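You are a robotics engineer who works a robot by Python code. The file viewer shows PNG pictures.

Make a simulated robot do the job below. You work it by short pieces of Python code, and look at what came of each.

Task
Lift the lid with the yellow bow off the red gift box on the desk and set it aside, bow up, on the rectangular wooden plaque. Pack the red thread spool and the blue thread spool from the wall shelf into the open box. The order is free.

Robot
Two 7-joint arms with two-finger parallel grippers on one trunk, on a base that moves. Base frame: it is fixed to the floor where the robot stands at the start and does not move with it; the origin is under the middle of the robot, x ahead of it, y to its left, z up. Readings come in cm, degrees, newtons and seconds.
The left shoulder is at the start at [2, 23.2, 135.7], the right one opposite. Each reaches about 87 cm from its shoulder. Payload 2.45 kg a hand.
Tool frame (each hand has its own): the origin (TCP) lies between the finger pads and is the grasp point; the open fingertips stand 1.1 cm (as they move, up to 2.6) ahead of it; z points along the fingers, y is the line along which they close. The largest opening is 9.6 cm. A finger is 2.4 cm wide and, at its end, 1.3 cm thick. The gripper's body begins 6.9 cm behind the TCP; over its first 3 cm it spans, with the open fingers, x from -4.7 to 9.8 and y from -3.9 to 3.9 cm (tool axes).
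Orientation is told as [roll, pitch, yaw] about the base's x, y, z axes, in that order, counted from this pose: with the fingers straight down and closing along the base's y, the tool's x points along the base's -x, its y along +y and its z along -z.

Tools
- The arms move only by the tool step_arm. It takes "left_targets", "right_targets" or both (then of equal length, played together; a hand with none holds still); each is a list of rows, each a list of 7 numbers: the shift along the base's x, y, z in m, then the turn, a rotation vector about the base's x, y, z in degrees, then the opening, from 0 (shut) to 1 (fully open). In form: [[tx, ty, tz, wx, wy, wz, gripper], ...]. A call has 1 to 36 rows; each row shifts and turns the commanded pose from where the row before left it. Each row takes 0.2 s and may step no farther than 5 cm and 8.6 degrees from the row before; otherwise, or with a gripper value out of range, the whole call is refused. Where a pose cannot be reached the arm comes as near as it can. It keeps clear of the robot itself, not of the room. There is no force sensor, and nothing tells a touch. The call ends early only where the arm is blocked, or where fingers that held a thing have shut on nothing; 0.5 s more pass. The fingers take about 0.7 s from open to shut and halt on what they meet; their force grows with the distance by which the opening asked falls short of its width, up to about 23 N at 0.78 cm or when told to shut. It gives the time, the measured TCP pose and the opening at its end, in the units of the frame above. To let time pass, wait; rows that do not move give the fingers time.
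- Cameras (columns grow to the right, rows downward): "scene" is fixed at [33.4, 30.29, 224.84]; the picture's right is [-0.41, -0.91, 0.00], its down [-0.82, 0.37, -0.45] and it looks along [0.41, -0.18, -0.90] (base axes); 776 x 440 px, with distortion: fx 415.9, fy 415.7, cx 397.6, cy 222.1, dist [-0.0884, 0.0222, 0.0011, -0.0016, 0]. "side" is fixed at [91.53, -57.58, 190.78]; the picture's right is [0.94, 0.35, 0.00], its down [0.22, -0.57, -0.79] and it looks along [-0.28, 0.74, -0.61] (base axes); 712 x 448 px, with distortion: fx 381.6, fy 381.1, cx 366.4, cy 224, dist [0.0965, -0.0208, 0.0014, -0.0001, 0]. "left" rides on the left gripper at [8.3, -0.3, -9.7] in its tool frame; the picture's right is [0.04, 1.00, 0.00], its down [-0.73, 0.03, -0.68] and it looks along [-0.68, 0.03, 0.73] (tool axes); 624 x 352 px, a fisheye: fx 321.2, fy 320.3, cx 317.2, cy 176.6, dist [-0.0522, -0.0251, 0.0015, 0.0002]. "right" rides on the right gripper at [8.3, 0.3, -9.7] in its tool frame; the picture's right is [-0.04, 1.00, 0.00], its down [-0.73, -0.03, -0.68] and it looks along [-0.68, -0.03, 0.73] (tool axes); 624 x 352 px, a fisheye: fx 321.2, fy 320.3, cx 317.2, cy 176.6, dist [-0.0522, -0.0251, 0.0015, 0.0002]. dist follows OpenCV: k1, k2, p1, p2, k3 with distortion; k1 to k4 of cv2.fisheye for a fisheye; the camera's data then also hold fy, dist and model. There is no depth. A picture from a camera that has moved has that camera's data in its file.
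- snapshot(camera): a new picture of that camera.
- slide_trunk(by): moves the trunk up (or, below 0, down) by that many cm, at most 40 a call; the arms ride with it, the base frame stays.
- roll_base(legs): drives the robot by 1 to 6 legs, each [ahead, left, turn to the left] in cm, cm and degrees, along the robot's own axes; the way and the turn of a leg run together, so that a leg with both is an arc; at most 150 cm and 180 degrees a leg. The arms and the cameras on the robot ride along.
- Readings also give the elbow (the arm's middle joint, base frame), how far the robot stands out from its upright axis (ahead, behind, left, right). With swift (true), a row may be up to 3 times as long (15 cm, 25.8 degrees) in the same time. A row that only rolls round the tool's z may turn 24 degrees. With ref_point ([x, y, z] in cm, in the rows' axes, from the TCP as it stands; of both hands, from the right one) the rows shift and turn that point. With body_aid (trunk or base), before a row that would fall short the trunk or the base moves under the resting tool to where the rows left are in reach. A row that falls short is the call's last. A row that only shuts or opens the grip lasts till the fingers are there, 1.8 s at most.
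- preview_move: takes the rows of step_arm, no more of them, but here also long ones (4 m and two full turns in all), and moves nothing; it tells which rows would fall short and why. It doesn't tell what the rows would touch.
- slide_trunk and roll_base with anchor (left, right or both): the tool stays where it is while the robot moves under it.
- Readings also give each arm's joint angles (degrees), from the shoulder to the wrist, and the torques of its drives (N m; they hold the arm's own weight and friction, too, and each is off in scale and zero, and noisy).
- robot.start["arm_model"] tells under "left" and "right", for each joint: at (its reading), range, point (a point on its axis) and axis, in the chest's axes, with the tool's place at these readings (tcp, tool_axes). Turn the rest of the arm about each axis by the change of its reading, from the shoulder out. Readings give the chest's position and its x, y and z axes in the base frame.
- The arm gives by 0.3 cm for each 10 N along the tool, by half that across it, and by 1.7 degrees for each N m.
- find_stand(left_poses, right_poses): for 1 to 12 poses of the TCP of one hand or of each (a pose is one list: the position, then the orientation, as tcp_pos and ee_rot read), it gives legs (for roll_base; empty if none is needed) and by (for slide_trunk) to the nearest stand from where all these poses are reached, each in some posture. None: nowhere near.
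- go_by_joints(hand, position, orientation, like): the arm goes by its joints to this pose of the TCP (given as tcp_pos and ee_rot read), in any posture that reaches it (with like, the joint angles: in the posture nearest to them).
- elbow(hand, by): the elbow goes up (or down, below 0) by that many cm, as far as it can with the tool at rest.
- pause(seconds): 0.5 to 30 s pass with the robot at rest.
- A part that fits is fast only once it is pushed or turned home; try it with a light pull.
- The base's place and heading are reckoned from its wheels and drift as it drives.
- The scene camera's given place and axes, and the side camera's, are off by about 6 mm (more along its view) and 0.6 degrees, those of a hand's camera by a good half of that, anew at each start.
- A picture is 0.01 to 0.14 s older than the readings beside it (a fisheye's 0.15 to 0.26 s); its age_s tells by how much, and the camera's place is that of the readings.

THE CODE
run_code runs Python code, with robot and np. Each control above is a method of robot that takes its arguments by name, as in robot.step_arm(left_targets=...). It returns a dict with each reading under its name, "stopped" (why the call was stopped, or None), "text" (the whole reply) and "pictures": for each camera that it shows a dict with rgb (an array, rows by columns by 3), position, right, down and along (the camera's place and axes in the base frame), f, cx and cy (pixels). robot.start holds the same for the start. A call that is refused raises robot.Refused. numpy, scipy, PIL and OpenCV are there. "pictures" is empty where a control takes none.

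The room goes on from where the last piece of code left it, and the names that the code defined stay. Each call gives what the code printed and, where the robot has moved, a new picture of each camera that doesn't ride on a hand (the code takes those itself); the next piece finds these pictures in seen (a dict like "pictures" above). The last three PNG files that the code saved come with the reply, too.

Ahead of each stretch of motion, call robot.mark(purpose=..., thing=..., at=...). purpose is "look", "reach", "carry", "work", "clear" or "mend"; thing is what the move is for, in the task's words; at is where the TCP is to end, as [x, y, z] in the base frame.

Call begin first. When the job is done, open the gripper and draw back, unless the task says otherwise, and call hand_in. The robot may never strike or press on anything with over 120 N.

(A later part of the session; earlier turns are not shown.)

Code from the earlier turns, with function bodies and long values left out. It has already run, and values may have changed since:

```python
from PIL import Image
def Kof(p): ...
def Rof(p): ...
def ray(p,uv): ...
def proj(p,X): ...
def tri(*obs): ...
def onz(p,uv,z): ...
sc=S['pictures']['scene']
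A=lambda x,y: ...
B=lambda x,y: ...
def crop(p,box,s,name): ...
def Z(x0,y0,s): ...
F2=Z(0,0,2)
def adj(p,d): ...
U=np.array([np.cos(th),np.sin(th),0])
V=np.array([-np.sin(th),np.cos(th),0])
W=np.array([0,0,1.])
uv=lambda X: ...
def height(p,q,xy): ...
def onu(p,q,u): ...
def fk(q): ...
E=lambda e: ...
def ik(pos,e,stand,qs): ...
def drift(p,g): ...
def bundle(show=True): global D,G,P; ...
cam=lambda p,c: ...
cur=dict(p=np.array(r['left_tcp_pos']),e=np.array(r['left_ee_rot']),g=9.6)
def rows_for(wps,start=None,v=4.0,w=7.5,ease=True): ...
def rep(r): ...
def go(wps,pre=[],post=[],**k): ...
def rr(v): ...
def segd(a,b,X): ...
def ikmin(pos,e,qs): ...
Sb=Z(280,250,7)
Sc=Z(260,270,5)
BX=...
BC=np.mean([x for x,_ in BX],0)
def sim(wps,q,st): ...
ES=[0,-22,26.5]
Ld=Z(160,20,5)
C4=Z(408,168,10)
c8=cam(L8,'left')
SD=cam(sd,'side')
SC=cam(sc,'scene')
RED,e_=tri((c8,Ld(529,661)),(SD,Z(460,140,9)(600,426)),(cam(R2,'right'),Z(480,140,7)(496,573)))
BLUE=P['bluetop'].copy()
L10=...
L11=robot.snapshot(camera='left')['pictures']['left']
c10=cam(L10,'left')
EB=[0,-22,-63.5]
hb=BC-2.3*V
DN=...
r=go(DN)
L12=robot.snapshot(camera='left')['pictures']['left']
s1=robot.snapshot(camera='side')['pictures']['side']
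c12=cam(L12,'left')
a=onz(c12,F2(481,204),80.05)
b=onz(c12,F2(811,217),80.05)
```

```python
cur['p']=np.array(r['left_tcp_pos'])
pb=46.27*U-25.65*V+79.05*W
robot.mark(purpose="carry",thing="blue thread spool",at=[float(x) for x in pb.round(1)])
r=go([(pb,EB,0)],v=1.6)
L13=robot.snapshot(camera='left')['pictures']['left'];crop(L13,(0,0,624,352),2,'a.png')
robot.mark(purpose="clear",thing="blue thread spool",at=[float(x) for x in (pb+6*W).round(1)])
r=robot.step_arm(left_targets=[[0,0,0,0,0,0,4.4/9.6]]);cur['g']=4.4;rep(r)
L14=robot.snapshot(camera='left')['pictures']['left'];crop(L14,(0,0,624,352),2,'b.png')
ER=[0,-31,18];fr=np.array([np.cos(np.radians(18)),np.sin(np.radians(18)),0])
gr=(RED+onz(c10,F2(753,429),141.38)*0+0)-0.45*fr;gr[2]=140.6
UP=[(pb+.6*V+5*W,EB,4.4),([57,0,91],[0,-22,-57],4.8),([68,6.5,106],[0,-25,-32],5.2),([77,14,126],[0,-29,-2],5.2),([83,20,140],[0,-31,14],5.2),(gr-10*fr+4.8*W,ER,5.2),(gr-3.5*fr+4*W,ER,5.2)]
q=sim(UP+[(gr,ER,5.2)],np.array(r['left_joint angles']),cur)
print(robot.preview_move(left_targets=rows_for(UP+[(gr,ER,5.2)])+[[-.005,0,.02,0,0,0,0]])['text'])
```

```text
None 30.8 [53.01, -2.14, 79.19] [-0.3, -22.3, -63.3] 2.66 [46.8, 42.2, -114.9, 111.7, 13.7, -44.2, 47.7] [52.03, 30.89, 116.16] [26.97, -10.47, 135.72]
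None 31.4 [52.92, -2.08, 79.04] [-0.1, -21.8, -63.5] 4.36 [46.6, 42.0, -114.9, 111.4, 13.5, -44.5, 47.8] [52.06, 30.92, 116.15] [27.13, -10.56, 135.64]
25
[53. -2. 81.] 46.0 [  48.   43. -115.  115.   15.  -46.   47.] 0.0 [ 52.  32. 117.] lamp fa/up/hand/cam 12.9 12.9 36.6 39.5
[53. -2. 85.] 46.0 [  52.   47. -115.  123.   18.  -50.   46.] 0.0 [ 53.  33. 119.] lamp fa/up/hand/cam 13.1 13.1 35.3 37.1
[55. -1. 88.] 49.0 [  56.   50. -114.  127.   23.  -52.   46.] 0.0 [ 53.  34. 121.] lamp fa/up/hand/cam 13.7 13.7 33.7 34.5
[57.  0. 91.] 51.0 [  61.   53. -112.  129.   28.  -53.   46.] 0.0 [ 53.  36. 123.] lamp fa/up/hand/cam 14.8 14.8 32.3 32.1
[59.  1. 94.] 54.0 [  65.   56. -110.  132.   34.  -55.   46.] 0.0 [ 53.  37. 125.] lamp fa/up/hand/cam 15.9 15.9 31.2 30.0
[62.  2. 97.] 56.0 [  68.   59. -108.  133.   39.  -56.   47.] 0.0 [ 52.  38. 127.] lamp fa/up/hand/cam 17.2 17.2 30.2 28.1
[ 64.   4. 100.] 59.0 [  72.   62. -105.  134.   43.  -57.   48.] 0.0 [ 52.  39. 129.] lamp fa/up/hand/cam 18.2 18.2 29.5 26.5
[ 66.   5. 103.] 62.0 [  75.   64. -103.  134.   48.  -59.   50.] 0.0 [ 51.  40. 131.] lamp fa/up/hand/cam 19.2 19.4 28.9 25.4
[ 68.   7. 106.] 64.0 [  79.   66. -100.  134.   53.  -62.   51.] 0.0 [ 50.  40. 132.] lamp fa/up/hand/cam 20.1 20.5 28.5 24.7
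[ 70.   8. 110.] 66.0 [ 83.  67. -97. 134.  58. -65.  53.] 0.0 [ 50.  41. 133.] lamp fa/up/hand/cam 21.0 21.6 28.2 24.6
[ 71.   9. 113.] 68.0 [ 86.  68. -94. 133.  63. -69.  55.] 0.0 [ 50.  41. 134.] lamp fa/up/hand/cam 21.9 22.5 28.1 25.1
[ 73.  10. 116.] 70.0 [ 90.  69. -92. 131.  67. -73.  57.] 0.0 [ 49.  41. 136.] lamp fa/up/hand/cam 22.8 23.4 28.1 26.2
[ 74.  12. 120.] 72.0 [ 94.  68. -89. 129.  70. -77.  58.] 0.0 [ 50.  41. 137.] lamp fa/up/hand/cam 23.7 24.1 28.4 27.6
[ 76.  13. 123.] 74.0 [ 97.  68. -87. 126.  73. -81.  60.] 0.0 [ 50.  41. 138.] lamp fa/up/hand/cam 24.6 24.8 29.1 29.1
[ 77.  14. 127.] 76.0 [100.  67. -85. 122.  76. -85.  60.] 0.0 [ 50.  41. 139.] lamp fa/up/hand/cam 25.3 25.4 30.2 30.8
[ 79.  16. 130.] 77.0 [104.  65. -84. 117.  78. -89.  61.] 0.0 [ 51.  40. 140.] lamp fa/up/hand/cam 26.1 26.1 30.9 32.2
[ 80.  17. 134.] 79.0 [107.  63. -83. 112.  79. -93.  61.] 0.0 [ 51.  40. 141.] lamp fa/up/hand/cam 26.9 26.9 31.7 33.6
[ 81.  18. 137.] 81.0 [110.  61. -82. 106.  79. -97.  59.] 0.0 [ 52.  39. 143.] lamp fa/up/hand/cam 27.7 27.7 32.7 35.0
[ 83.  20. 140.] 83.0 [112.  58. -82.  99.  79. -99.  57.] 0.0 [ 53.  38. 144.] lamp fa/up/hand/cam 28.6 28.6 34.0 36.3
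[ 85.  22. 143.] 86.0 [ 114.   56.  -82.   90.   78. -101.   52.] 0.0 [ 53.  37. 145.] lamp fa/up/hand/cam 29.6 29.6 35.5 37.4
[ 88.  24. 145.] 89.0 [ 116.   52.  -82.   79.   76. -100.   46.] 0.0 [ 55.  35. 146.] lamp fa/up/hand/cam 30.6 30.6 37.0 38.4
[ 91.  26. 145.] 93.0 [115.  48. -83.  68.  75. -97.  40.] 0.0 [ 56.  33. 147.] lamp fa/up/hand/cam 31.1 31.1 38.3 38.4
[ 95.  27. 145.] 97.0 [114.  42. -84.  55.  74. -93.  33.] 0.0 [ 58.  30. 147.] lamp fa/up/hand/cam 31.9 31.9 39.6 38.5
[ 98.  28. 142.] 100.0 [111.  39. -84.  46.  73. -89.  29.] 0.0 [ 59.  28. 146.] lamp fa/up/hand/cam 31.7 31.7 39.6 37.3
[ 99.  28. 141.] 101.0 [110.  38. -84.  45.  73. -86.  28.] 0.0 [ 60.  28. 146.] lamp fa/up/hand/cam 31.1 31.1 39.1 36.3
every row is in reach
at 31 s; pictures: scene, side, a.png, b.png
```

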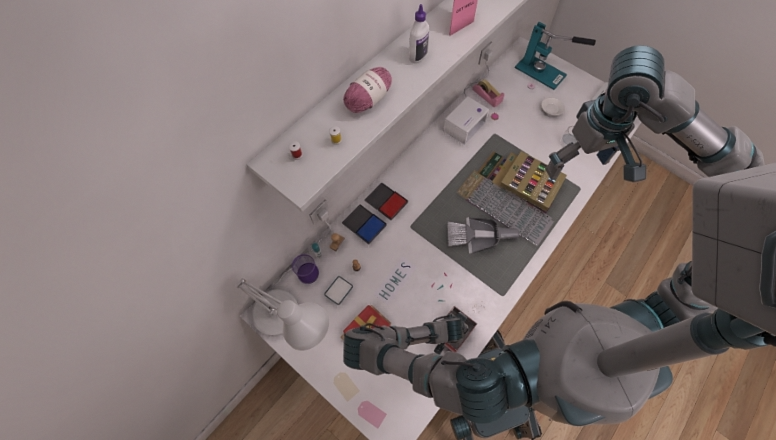

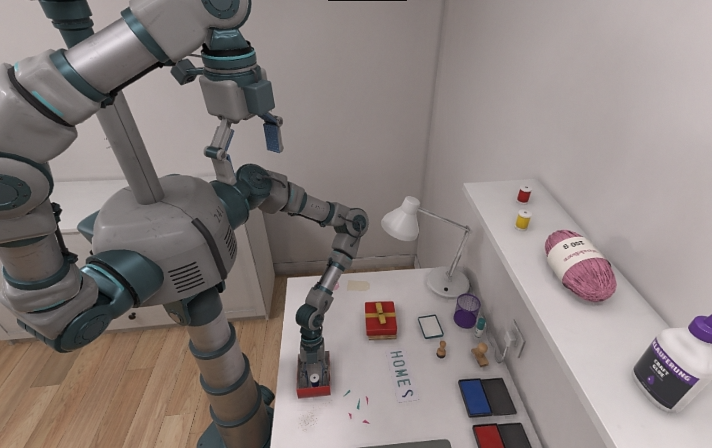

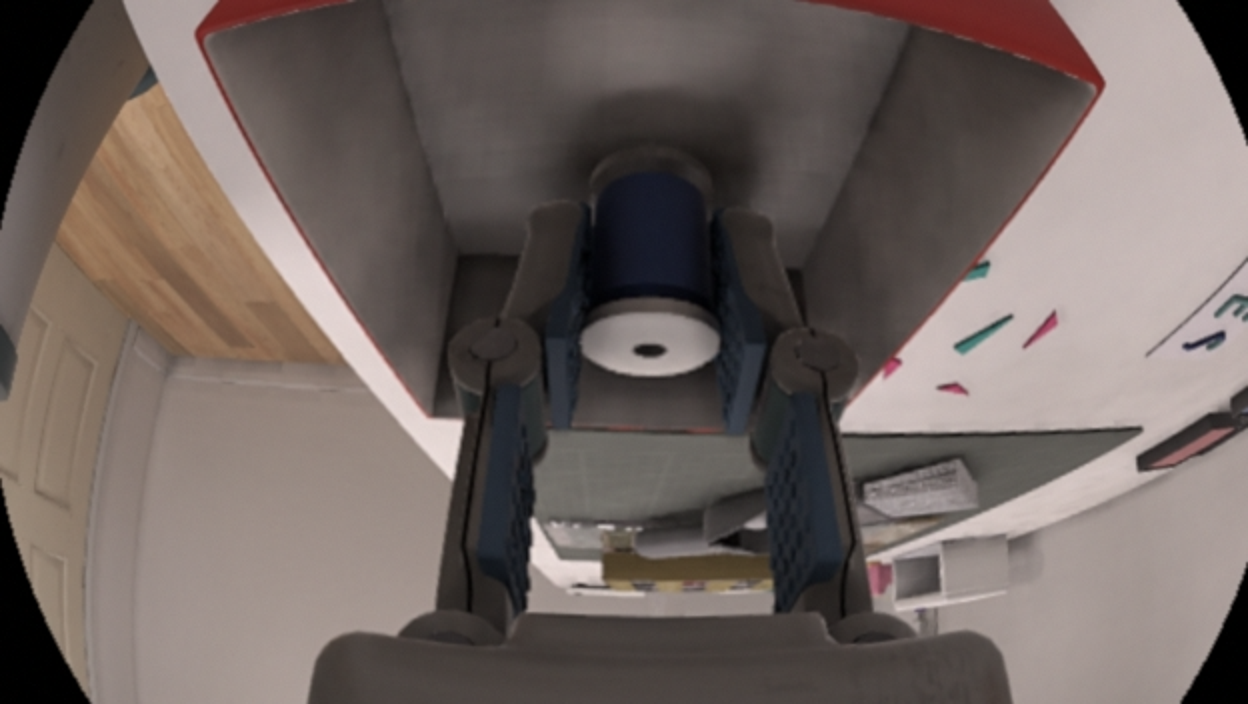

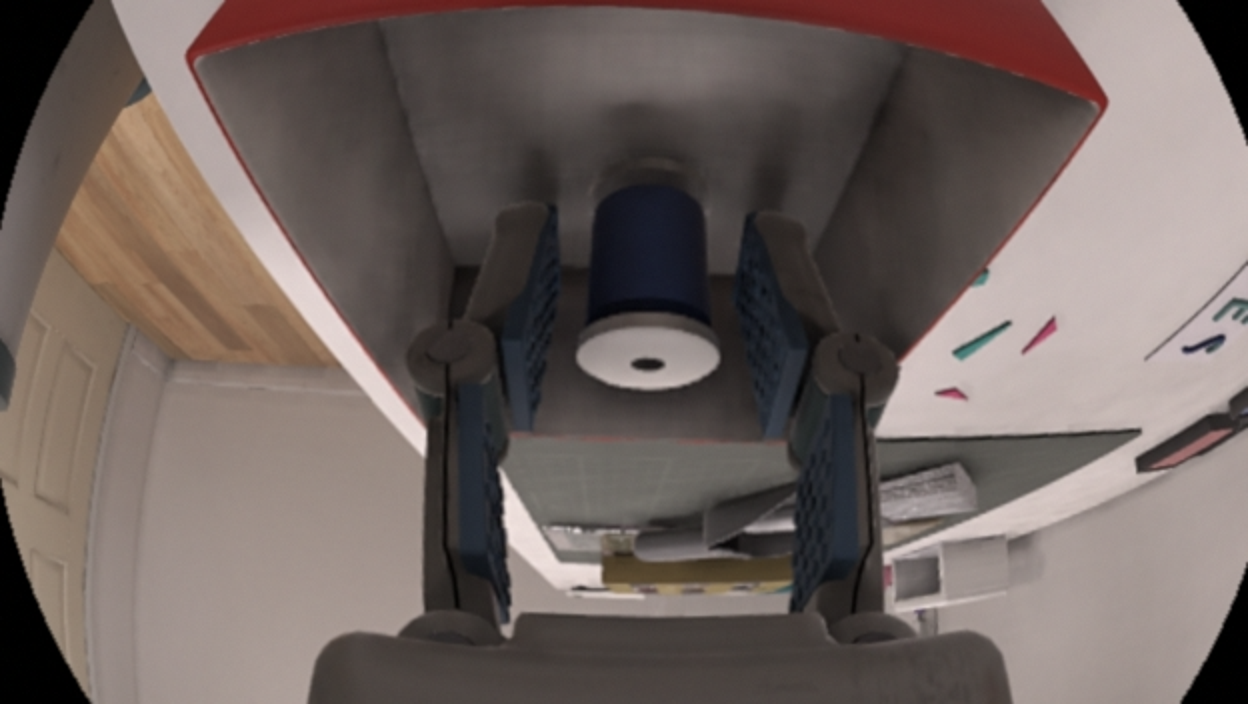

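```python
ER=[0,-27,18];gr[2]=140.7
UP=[(pb+.4*V+5*W,EB,4.4),([57,0,91],[0,-22,-57],4.8),([68,6.5,106],[0,-24,-32],5.2),([77,14,126],[0,-26,-2],5.2),([83,20,140],[0,-27,14],5.2),(gr-10*fr+4.8*W,ER,5.2),(gr-3*fr+4.2*W,ER,5.2)]
pv=robot.preview_move(left_targets=rows_for(UP+[(gr,ER,5.2)])+[[-.005,0,.02,0,0,0,0]])['text'];print(pv)
if 'every row is in reach' in pv:
    robot.mark(purpose="reach",thing="red thread spool",at=[float(x) for x in gr.round(1)])
    r=go(UP)
    L15=robot.snapshot(camera='left')['pictures']['left'];crop(L15,(0,0,624,352),2,'a.png')
    c15=cam(L15,'left');print(proj(c15,RED)*2+.5)
    s1=robot.snapshot(camera='side')['pictures']['side'];crop(s1,(260,290,420,410),7,'b.png')
```

```text
every row is in reach
None 37.2 [96.44, 27.52, 144.7] [0.0, -27.0, 18.2] 5.24 [115.3, 36.8, -84.6, 43.0, 75.3, -94.8, 27.0] [59.02, 27.58, 148.61] [27.16, -10.36, 135.47]
[[634.47622569 245.54555632]]
at 37 s; pictures: scene, side, a.png, b.png
```

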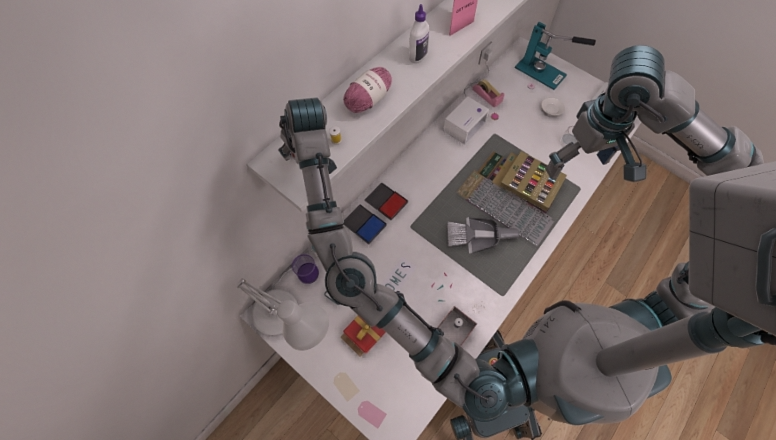

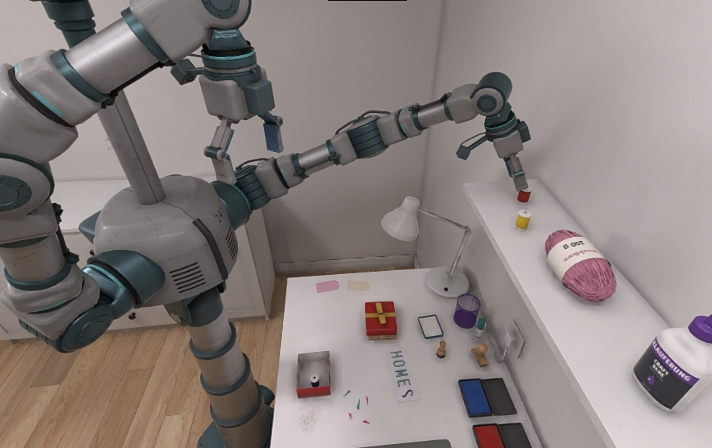

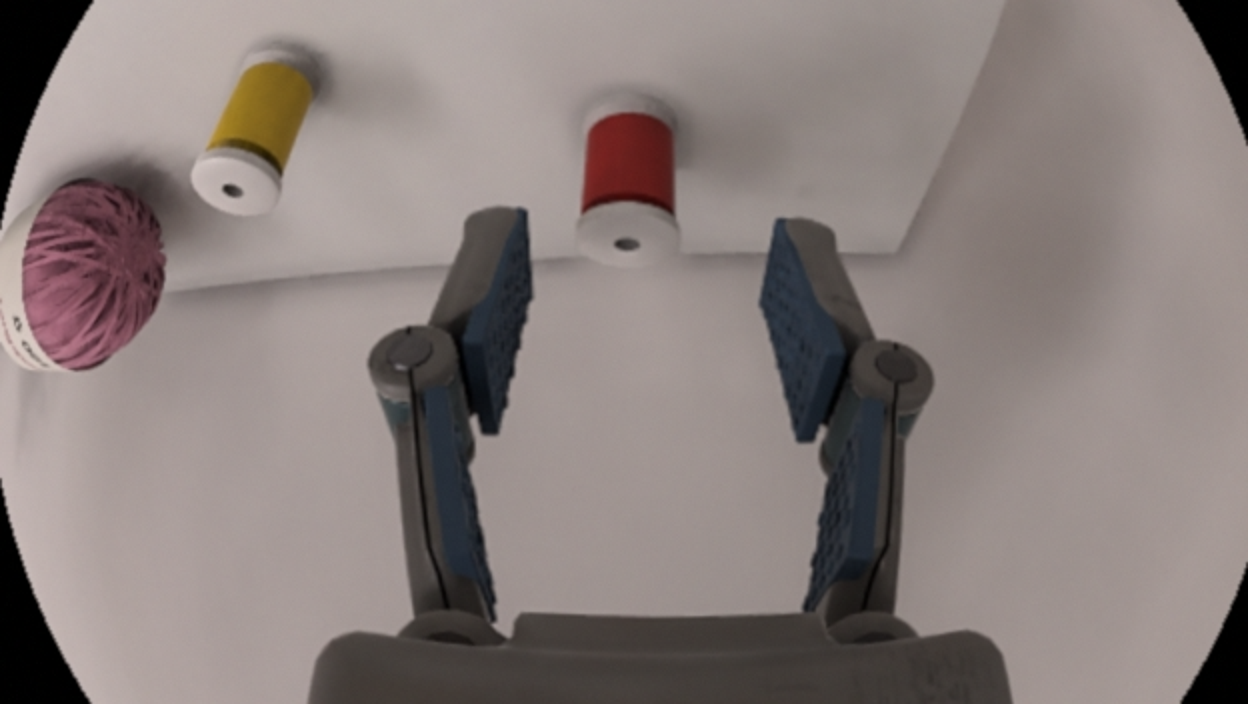

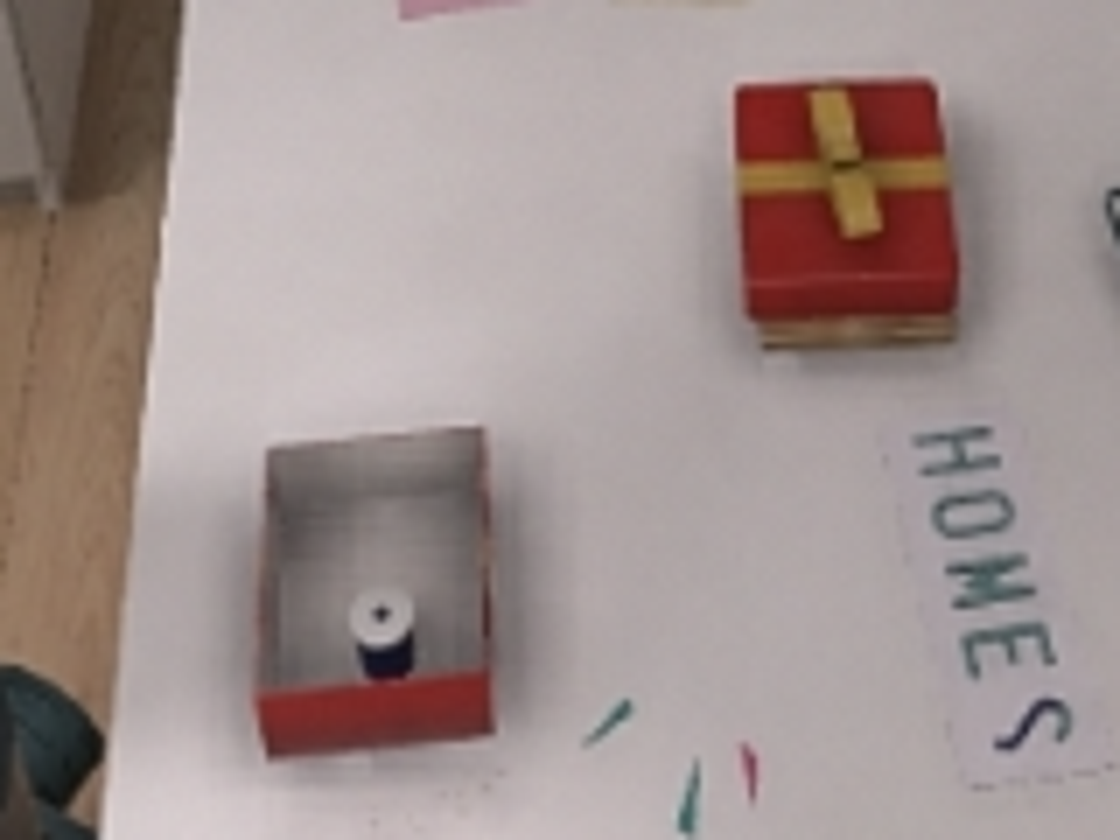

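```python
X=onz(c15,F2(627,244),141.38);print(X,RED)
gr=(.7*X+.3*RED)-.45*fr;gr[2]=140.65
cur['p']=np.array(r['left_tcp_pos'])
robot.mark(purpose="reach",thing="red thread spool",at=[float(x) for x in gr.round(1)])
r=go([(gr,ER,4.8)],v=1.7,post=[[0,0,0,0,0,0,0]]);gR=r
L16=robot.snapshot(camera='left')['pictures']['left'];crop(L16,(0,0,624,352),2,'a.png')
print('blue in box',uv(onz(SD,Z(260,290,7)(381,612),79.55)))
EB2=[0,-27,-63.5];hr=46.27*U-21.4*V+85.3*W
DN=[(cur['p']-.7*fr+2.2*W,ER,0),(cur['p']-10*fr+4*W,[0,-27,17],0),([83,20,140],[0,-27,12],0),([77,14.5,126],[0,-27,-3],0),([68,8,106],[0,-27,-32],0),([55.5,2.8,90.5],[0,-27,-58],0),(hr,EB2,0)]
q=sim(DN,np.array(r['left_joint angles']),cur)
print(robot.preview_move(left_targets=rows_for(DN))['text'])
```

```text
[ 99.43  28.06 141.38] [ 99.4   28.25 141.4 ]
None 39.8 [98.86, 27.97, 140.62] [0.0, -26.8, 18.3] 2.64 [110.9, 35.4, -84.0, 39.2, 74.4, -90.4, 25.3] [60.44, 26.74, 146.44] [27.15, -10.35, 135.47]
blue in box [ 46.41 -25.8   79.55]
24
[ 99.  28. 143.] 101.0 [112.  32. -84.  33.  74. -91.  22.] 0.0 [ 61.  25. 148.] lamp fa/up/hand/cam 34.1 34.1 40.1 38.4
[ 95.  27. 144.] 97.0 [114.  40. -83.  49.  75. -95.  30.] 0.0 [ 59.  29. 147.] lamp fa/up/hand/cam 32.5 32.5 39.2 38.8
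[ 92.  26. 145.] 94.0 [115.  46. -83.  63.  77. -99.  37.] 0.0 [ 57.  32. 147.] lamp fa/up/hand/cam 31.3 31.3 37.9 38.6
[ 88.  24. 144.] 90.0 [ 115.   50.  -82.   75.   79. -102.   43.] 0.0 [ 55.  34. 146.] lamp fa/up/hand/cam 30.6 30.6 36.7 38.5
[ 85.  22. 143.] 86.0 [ 114.   54.  -81.   86.   81. -102.   49.] 0.0 [ 54.  36. 145.] lamp fa/up/hand/cam 29.6 29.6 35.4 37.7
[ 83.  20. 140.] 83.0 [ 112.   57.  -81.   95.   82. -101.   53.] 0.0 [ 53.  37. 144.] lamp fa/up/hand/cam 28.6 28.6 34.0 36.6
[ 81.  19. 137.] 81.0 [110.  60. -81. 103.  83. -98.  56.] 0.0 [ 52.  38. 143.] lamp fa/up/hand/cam 27.7 27.7 32.8 35.2
[ 80.  17. 134.] 79.0 [107.  62. -82. 109.  82. -95.  57.] 0.0 [ 52.  39. 141.] lamp fa/up/hand/cam 26.8 26.8 31.6 33.6
[ 79.  16. 131.] 78.0 [104.  65. -83. 115.  81. -91.  57.] 0.0 [ 51.  40. 140.] lamp fa/up/hand/cam 26.1 26.1 30.7 32.0
[ 77.  15. 127.] 76.0 [100.  67. -85. 120.  79. -86.  57.] 0.0 [ 50.  41. 139.] lamp fa/up/hand/cam 25.4 25.4 29.9 30.7
[ 76.  14. 124.] 74.0 [ 97.  68. -86. 124.  76. -82.  57.] 0.0 [ 50.  41. 138.] lamp fa/up/hand/cam 24.7 24.9 28.7 28.9
[ 75.  13. 120.] 72.0 [ 94.  69. -88. 128.  72. -78.  56.] 0.0 [ 49.  42. 137.] lamp fa/up/hand/cam 23.9 24.4 27.9 27.1
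[ 73.  11. 117.] 71.0 [ 90.  70. -91. 131.  68. -73.  55.] 0.0 [ 49.  42. 136.] lamp fa/up/hand/cam 23.1 23.9 27.3 25.6
[ 72.  10. 114.] 69.0 [ 86.  70. -93. 133.  63. -68.  53.] 0.0 [ 49.  42. 135.] lamp fa/up/hand/cam 22.3 23.3 27.1 24.2
[ 70.   9. 110.] 67.0 [ 82.  70. -96. 134.  58. -64.  51.] 0.0 [ 48.  42. 133.] lamp fa/up/hand/cam 21.6 22.7 26.9 23.4
[ 69.   8. 107.] 65.0 [ 79.  70. -99. 135.  53. -60.  50.] 0.0 [ 48.  42. 132.] lamp fa/up/hand/cam 20.9 22.0 26.8 23.1
[ 67.   7. 104.] 63.0 [  75.   69. -102.  135.   47.  -56.   48.] 0.0 [ 49.  41. 131.] lamp fa/up/hand/cam 20.2 21.2 26.8 23.5
[ 64.   6. 101.] 60.0 [  71.   68. -104.  135.   41.  -53.   47.] 0.0 [ 49.  41. 130.] lamp fa/up/hand/cam 19.4 20.5 26.9 24.4
[62.  5. 98.] 58.0 [  66.   66. -107.  135.   35.  -51.   46.] 0.0 [ 49.  41. 128.] lamp fa/up/hand/cam 18.4 19.7 27.1 25.7
[60.  4. 95.] 55.0 [  62.   64. -109.  134.   29.  -48.   45.] 0.0 [ 49.  40. 127.] lamp fa/up/hand/cam 17.5 18.6 27.6 27.4
[57.  3. 92.] 53.0 [  58.   62. -111.  132.   23.  -46.   45.] 0.0 [ 49.  39. 125.] lamp fa/up/hand/cam 16.7 17.4 28.5 29.4
[55.  3. 90.] 50.0 [  53.   60. -112.  130.   17.  -45.   45.] 0.0 [ 49.  39. 123.] lamp fa/up/hand/cam 15.9 16.2 29.8 31.8
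[52.  2. 87.] 48.0 [  49.   57. -113.  127.   11.  -44.   46.] 0.0 [ 49.  38. 121.] lamp fa/up/hand/cam 15.2 15.3 31.4 34.4
[51.  1. 85.] 46.0 [  46.   56. -113.  126.    8.  -43.   46.] 0.0 [ 49.  37. 120.] lamp fa/up/hand/cam 14.9 15.0 32.4 35.7
every row is in reach
at 40 s; pictures: scene, side, a.png
```

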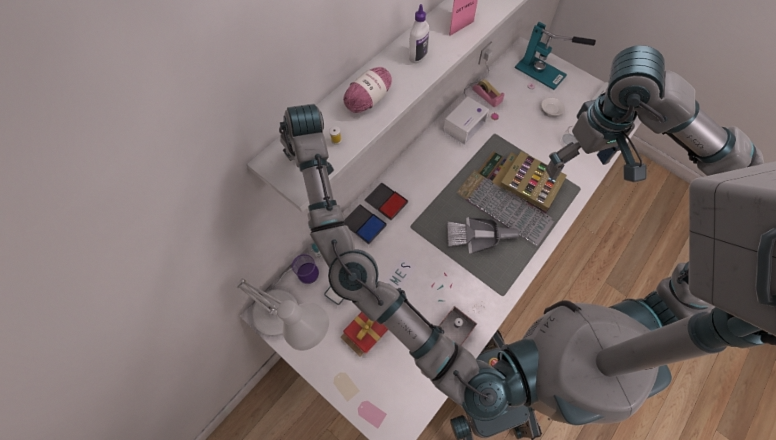

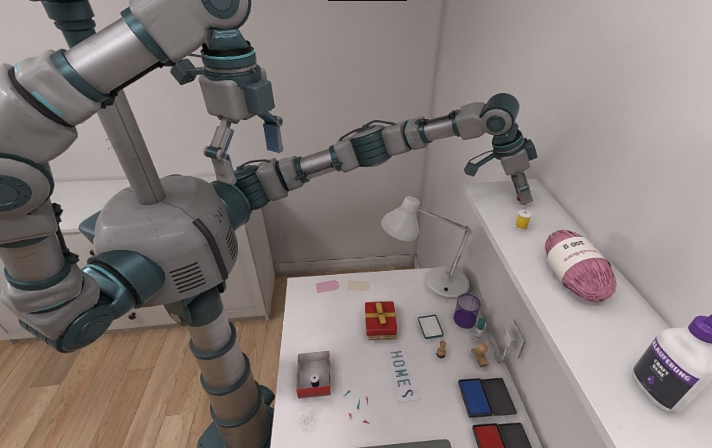

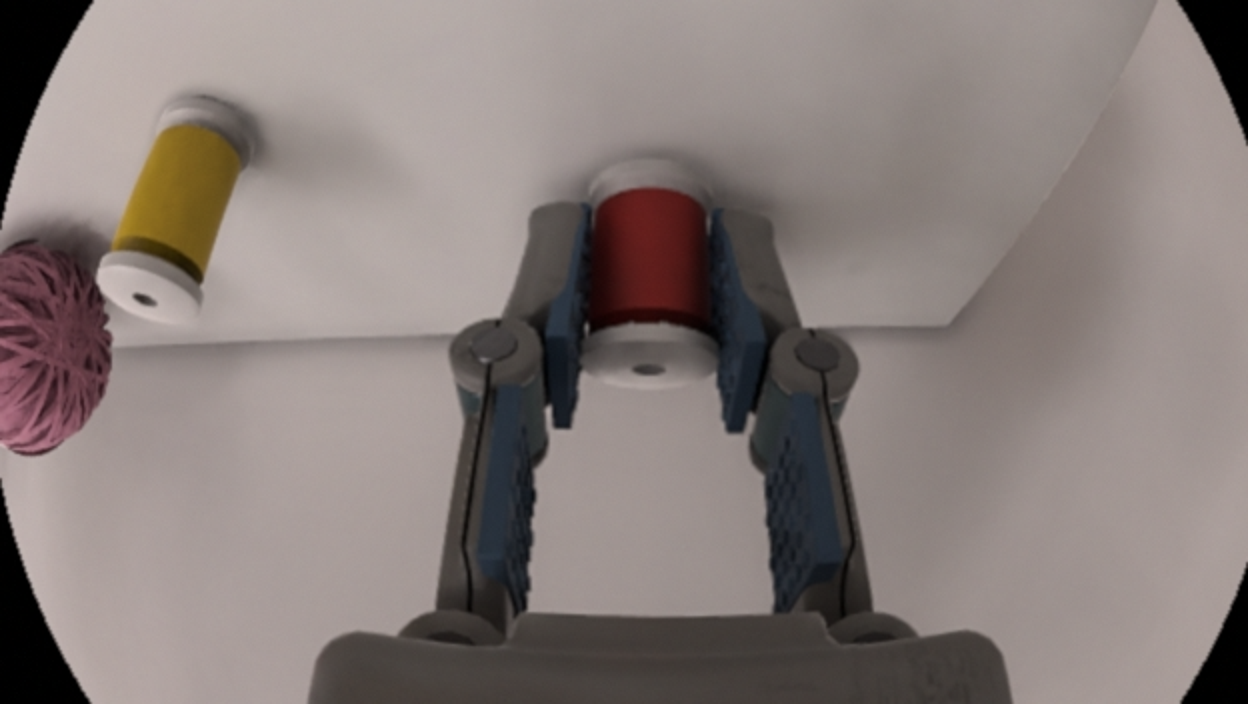

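```python
pr=46.27*U-21.25*V+78.85*W
DN[-1]=(pr+6.2*W,EB2,0)
robot.mark(purpose="carry",thing="red thread spool",at=[float(x) for x in pr.round(1)])
r=go(DN)
L17=robot.snapshot(camera='left')['pictures']['left'];crop(L17,(0,0,624,352),2,'a.png')
c17=cam(L17,'left');print(uv(np.array(r['left_tcp_pos'])),proj(c17,[BX[2][0],BX[3][0],46.3*U-26*V+79.55*W])*2+.5)
s1=robot.snapshot(camera='side')['pictures']['side'];crop(s1,(260,290,420,410),7,'b.png')
```

```text
None 45.6 [50.74, 1.57, 85.04] [-0.1, -27.0, -63.3] 2.64 [47.3, 54.9, -115.4, 125.6, 5.9, -43.8, 48.7] [48.98, 37.08, 119.94] [27.04, -10.41, 135.66]
[ 46.11 -21.24  85.04] [[496.69159824 277.07339884]
 [780.89706182 289.12034188]
 [647.29772853 217.78685834]]
at 46 s; pictures: scene, side, a.png, b.png
```

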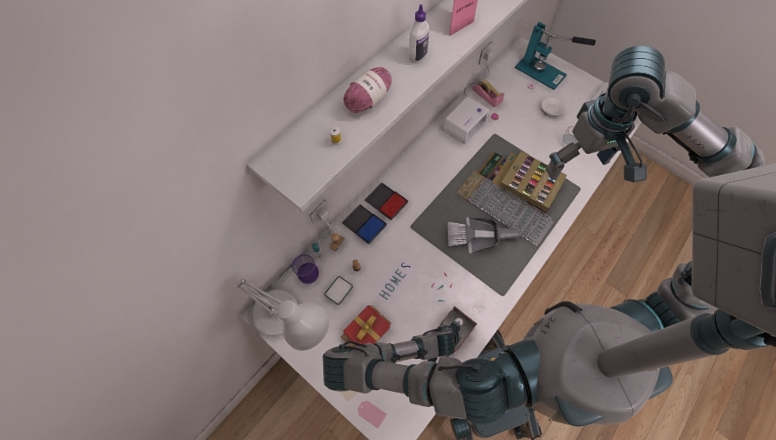

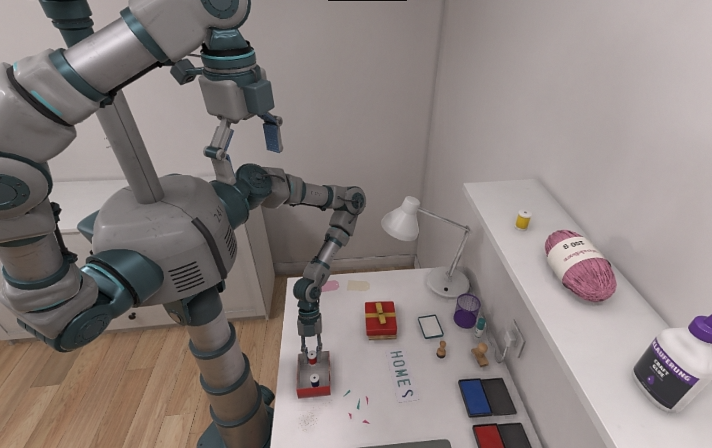

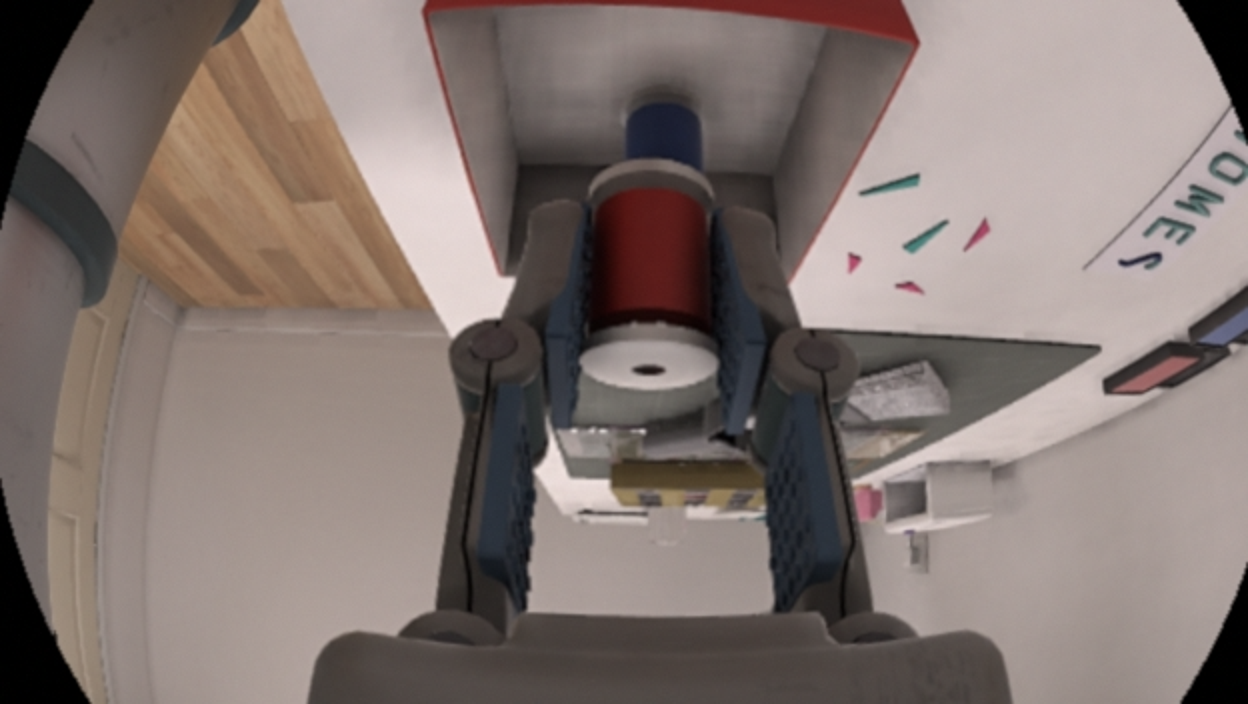

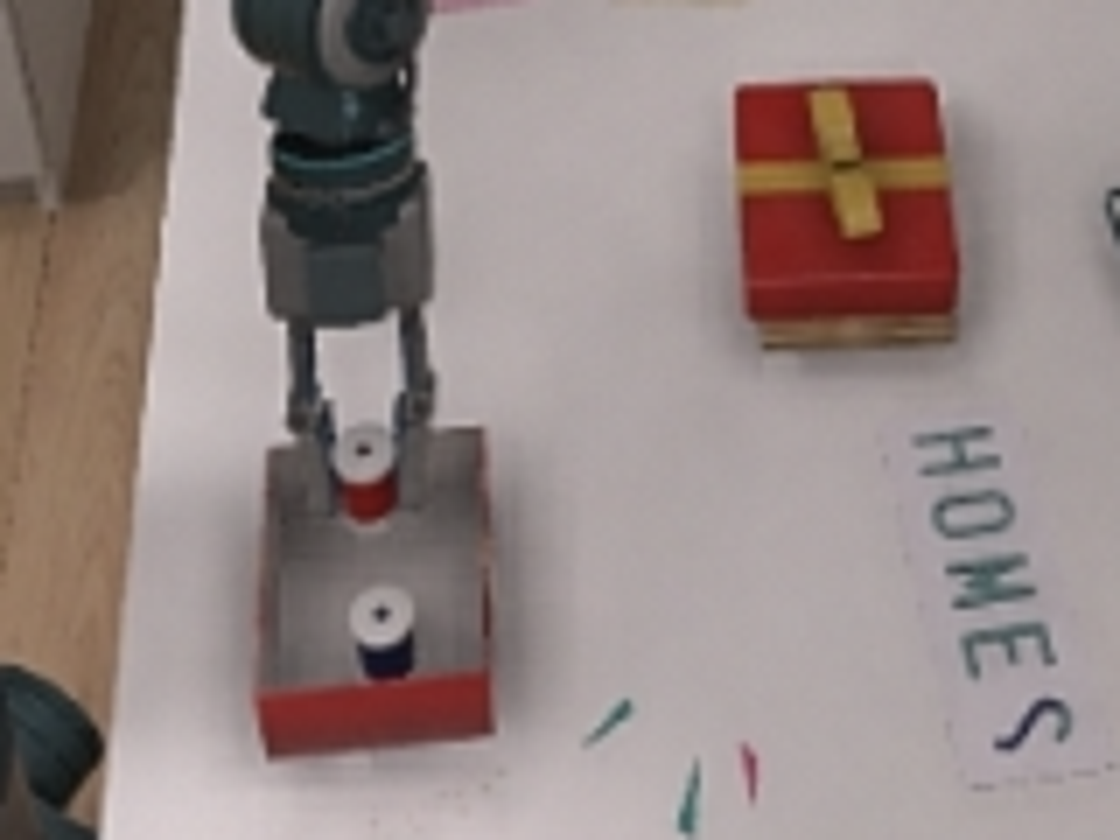

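```python
print(uv(onz(c17,F2(424,12),80.05)),uv(onz(c17,F2(919,42),80.05)))
cur['p']=np.array(r['left_tcp_pos']);pr=46.33*U-21.25*V+78.8*W
robot.mark(purpose="carry",thing="red thread spool",at=[float(x) for x in pr.round(1)])
r=go([(pr,EB2,0)],v=1.6)
L18=robot.snapshot(camera='left')['pictures']['left'];crop(L18,(0,0,624,352),2,'a.png')
if not r['stopped']:
    robot.mark(purpose="clear",thing="red thread spool",at=[54,8,97])
    r=robot.step_arm(left_targets=[[0,0,0,0,0,0,4.4/9.6]]);cur['g']=4.4;rep(r)
    L19=robot.snapshot(camera='left')['pictures']['left'];crop(L19,(0,0,624,352),2,'b.png')
    OUT=[(pr+.3*V+5*W,EB2,4.4),([54,6,95],[0,-20,-60],9.6)]
    q=sim(OUT,np.array(r['left_joint angles']),cur);print(robot.preview_move(left_targets=rows_for(OUT))['text'])
```

```text
[ 41.53 -17.41  80.05] [ 51.4  -17.36  80.05]
None 46.9 [50.86, 1.6, 78.94] [-0.1, -27.0, -63.3] 2.64 [40.7, 50.3, -113.1, 113.5, 1.3, -37.4, 50.7] [48.39, 35.09, 117.08] [27.04, -10.41, 135.66]
None 47.9 [50.91, 1.58, 78.9] [-0.2, -27.0, -63.3] 4.35 [40.8, 50.2, -113.1, 113.3, 1.5, -37.2, 50.7] [48.37, 35.4, 116.57] [27.04, -10.42, 135.66]
6
[51.  2. 81.] 46.0 [  42.   52. -114.  117.    3.  -38.   50.] 0.0 [ 48.  36. 118.] lamp fa/up/hand/cam 14.2 14.2 33.5 38.4
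[51.  2. 84.] 46.0 [  46.   55. -114.  124.    6.  -42.   48.] 0.0 [ 49.  37. 120.] lamp fa/up/hand/cam 14.8 14.9 32.3 36.2
[51.  3. 87.] 47.0 [  50.   59. -115.  130.   11.  -45.   45.] 0.0 [ 49.  38. 122.] lamp fa/up/hand/cam 15.7 15.8 31.2 33.7
[52.  4. 91.] 48.0 [  56.   62. -115.  135.   18.  -48.   42.] 0.0 [ 49.  40. 124.] lamp fa/up/hand/cam 16.8 17.2 30.0 31.0
[53.  5. 94.] 50.0 [  62.   65. -115.  138.   27.  -51.   38.] 0.0 [ 48.  41. 126.] lamp fa/up/hand/cam 18.1 18.9 28.9 28.2
[54.  6. 95.] 51.0 [  65.   67. -115.  139.   32.  -52.   36.] 0.0 [ 48.  41. 128.] lamp fa/up/hand/cam 18.8 19.7 28.4 26.9
every row is in reach
at 48 s; pictures: scene, side, a.png, b.png
```

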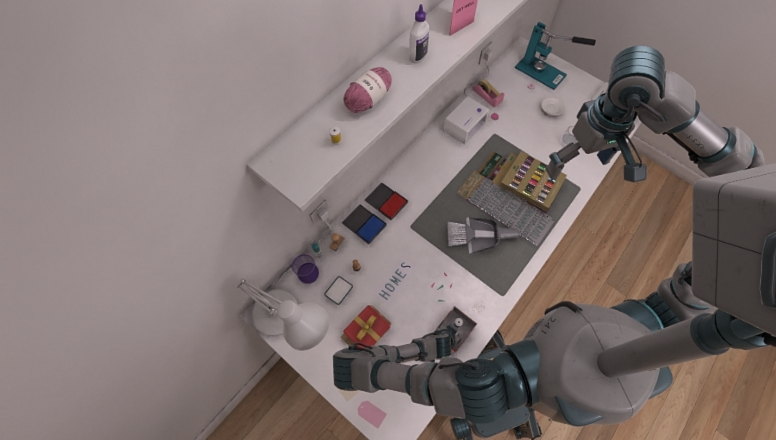

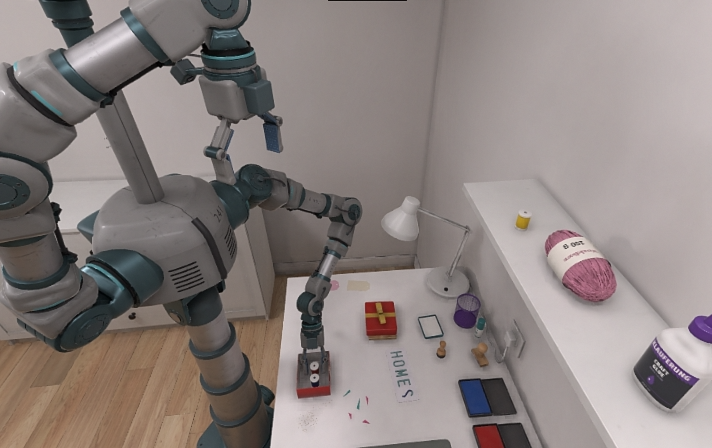

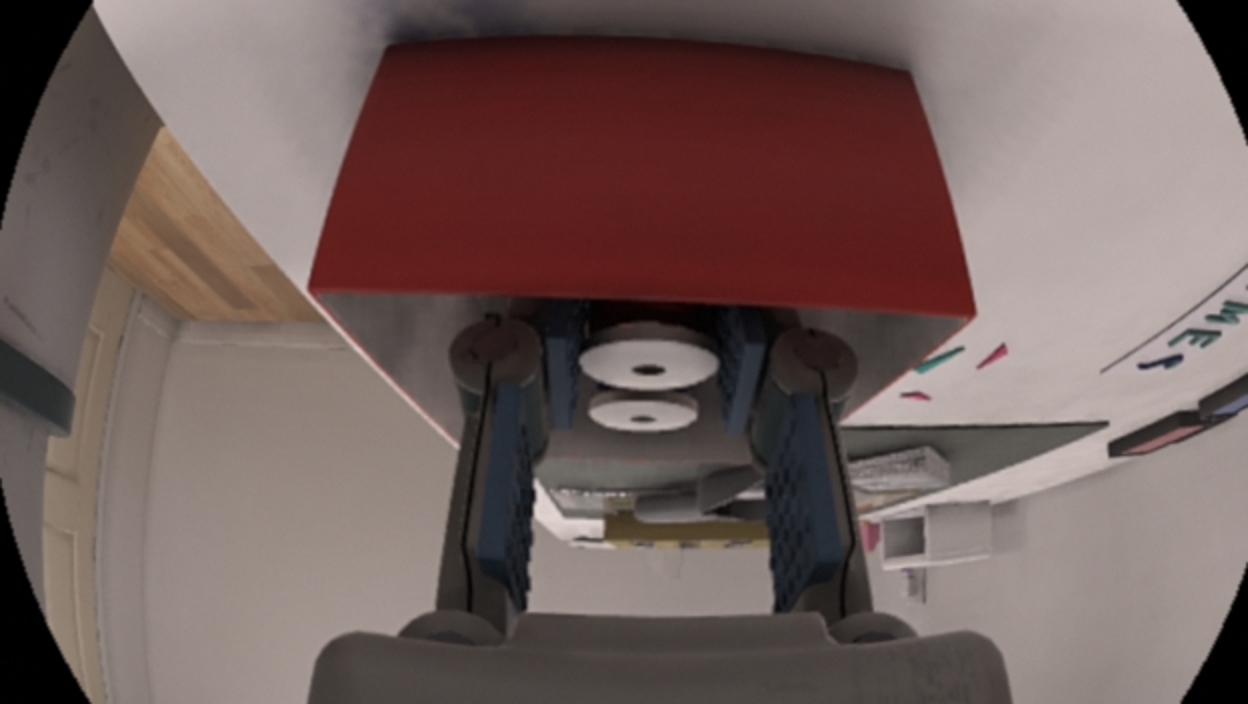

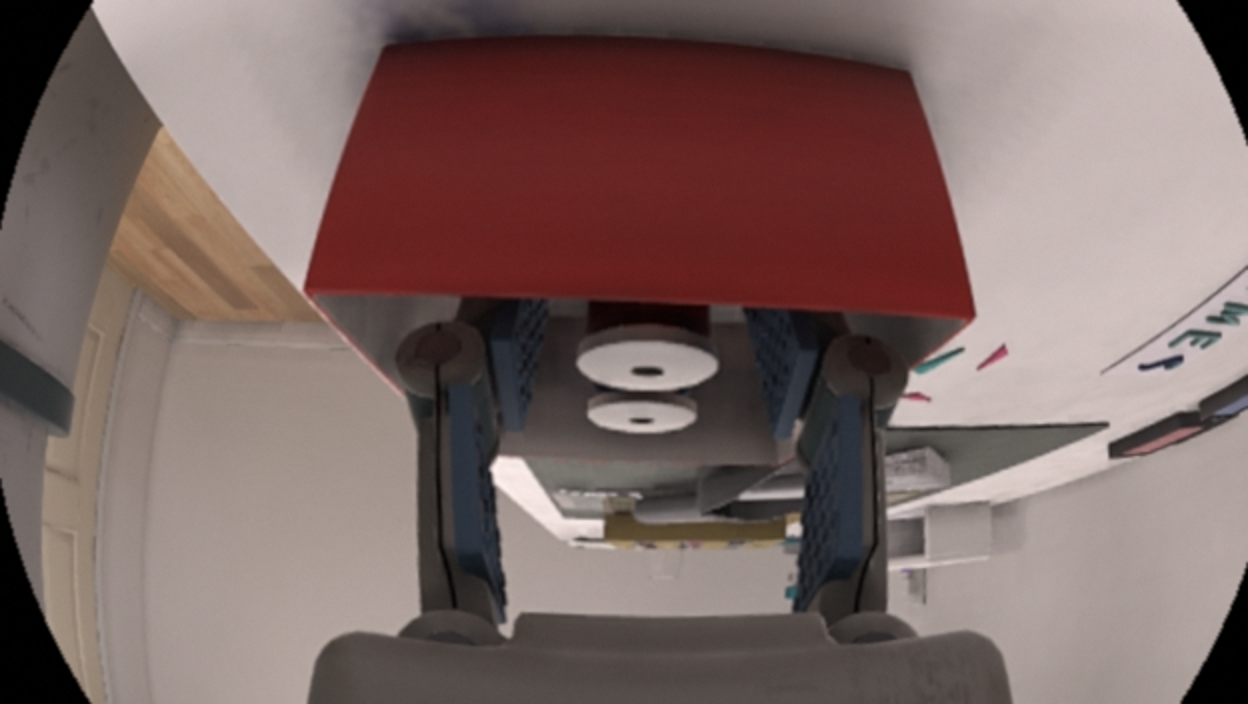

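```python
OUT=[(pr+.3*V+5.5*W,EB2,4.4),([55,8,97],[0,-14,-58],9.6)]
pv=robot.preview_move(left_targets=rows_for(OUT,v=3))['text'];print(pv)
if 'every row is in reach' in pv:
    robot.mark(purpose="clear",thing="red thread spool",at=[55,8,97])
    r=go(OUT,v=3)
L20=robot.snapshot(camera='left')['pictures']['left'];crop(L20,(0,0,624,352),2,'a.png')
s1=robot.snapshot(camera='side')['pictures']['side'];crop(s1,(260,290,420,410),7,'b.png')
s2=robot.snapshot(camera='scene')['pictures']['scene']
im=Image.new('RGB',(1500,1020))
for i,p in enumerate((sc,s2)): im.paste(Image.fromarray(p['rgb']).crop((230,50,480,390)).resize((750,1020),Image.BICUBIC),(750*i,0))
im.save('c.png')
```

```text
every row is in reach
None 49.9 [55.11, 8.07, 97.08] [-0.3, -14.1, -58.0] 9.6 [72.9, 67.8, -116.4, 141.0, 43.1, -58.3, 33.2] [48.3, 41.24, 129.88] [27.08, -10.45, 135.59]
at 50 s; pictures: scene, side, a.png, b.png, c.png
```

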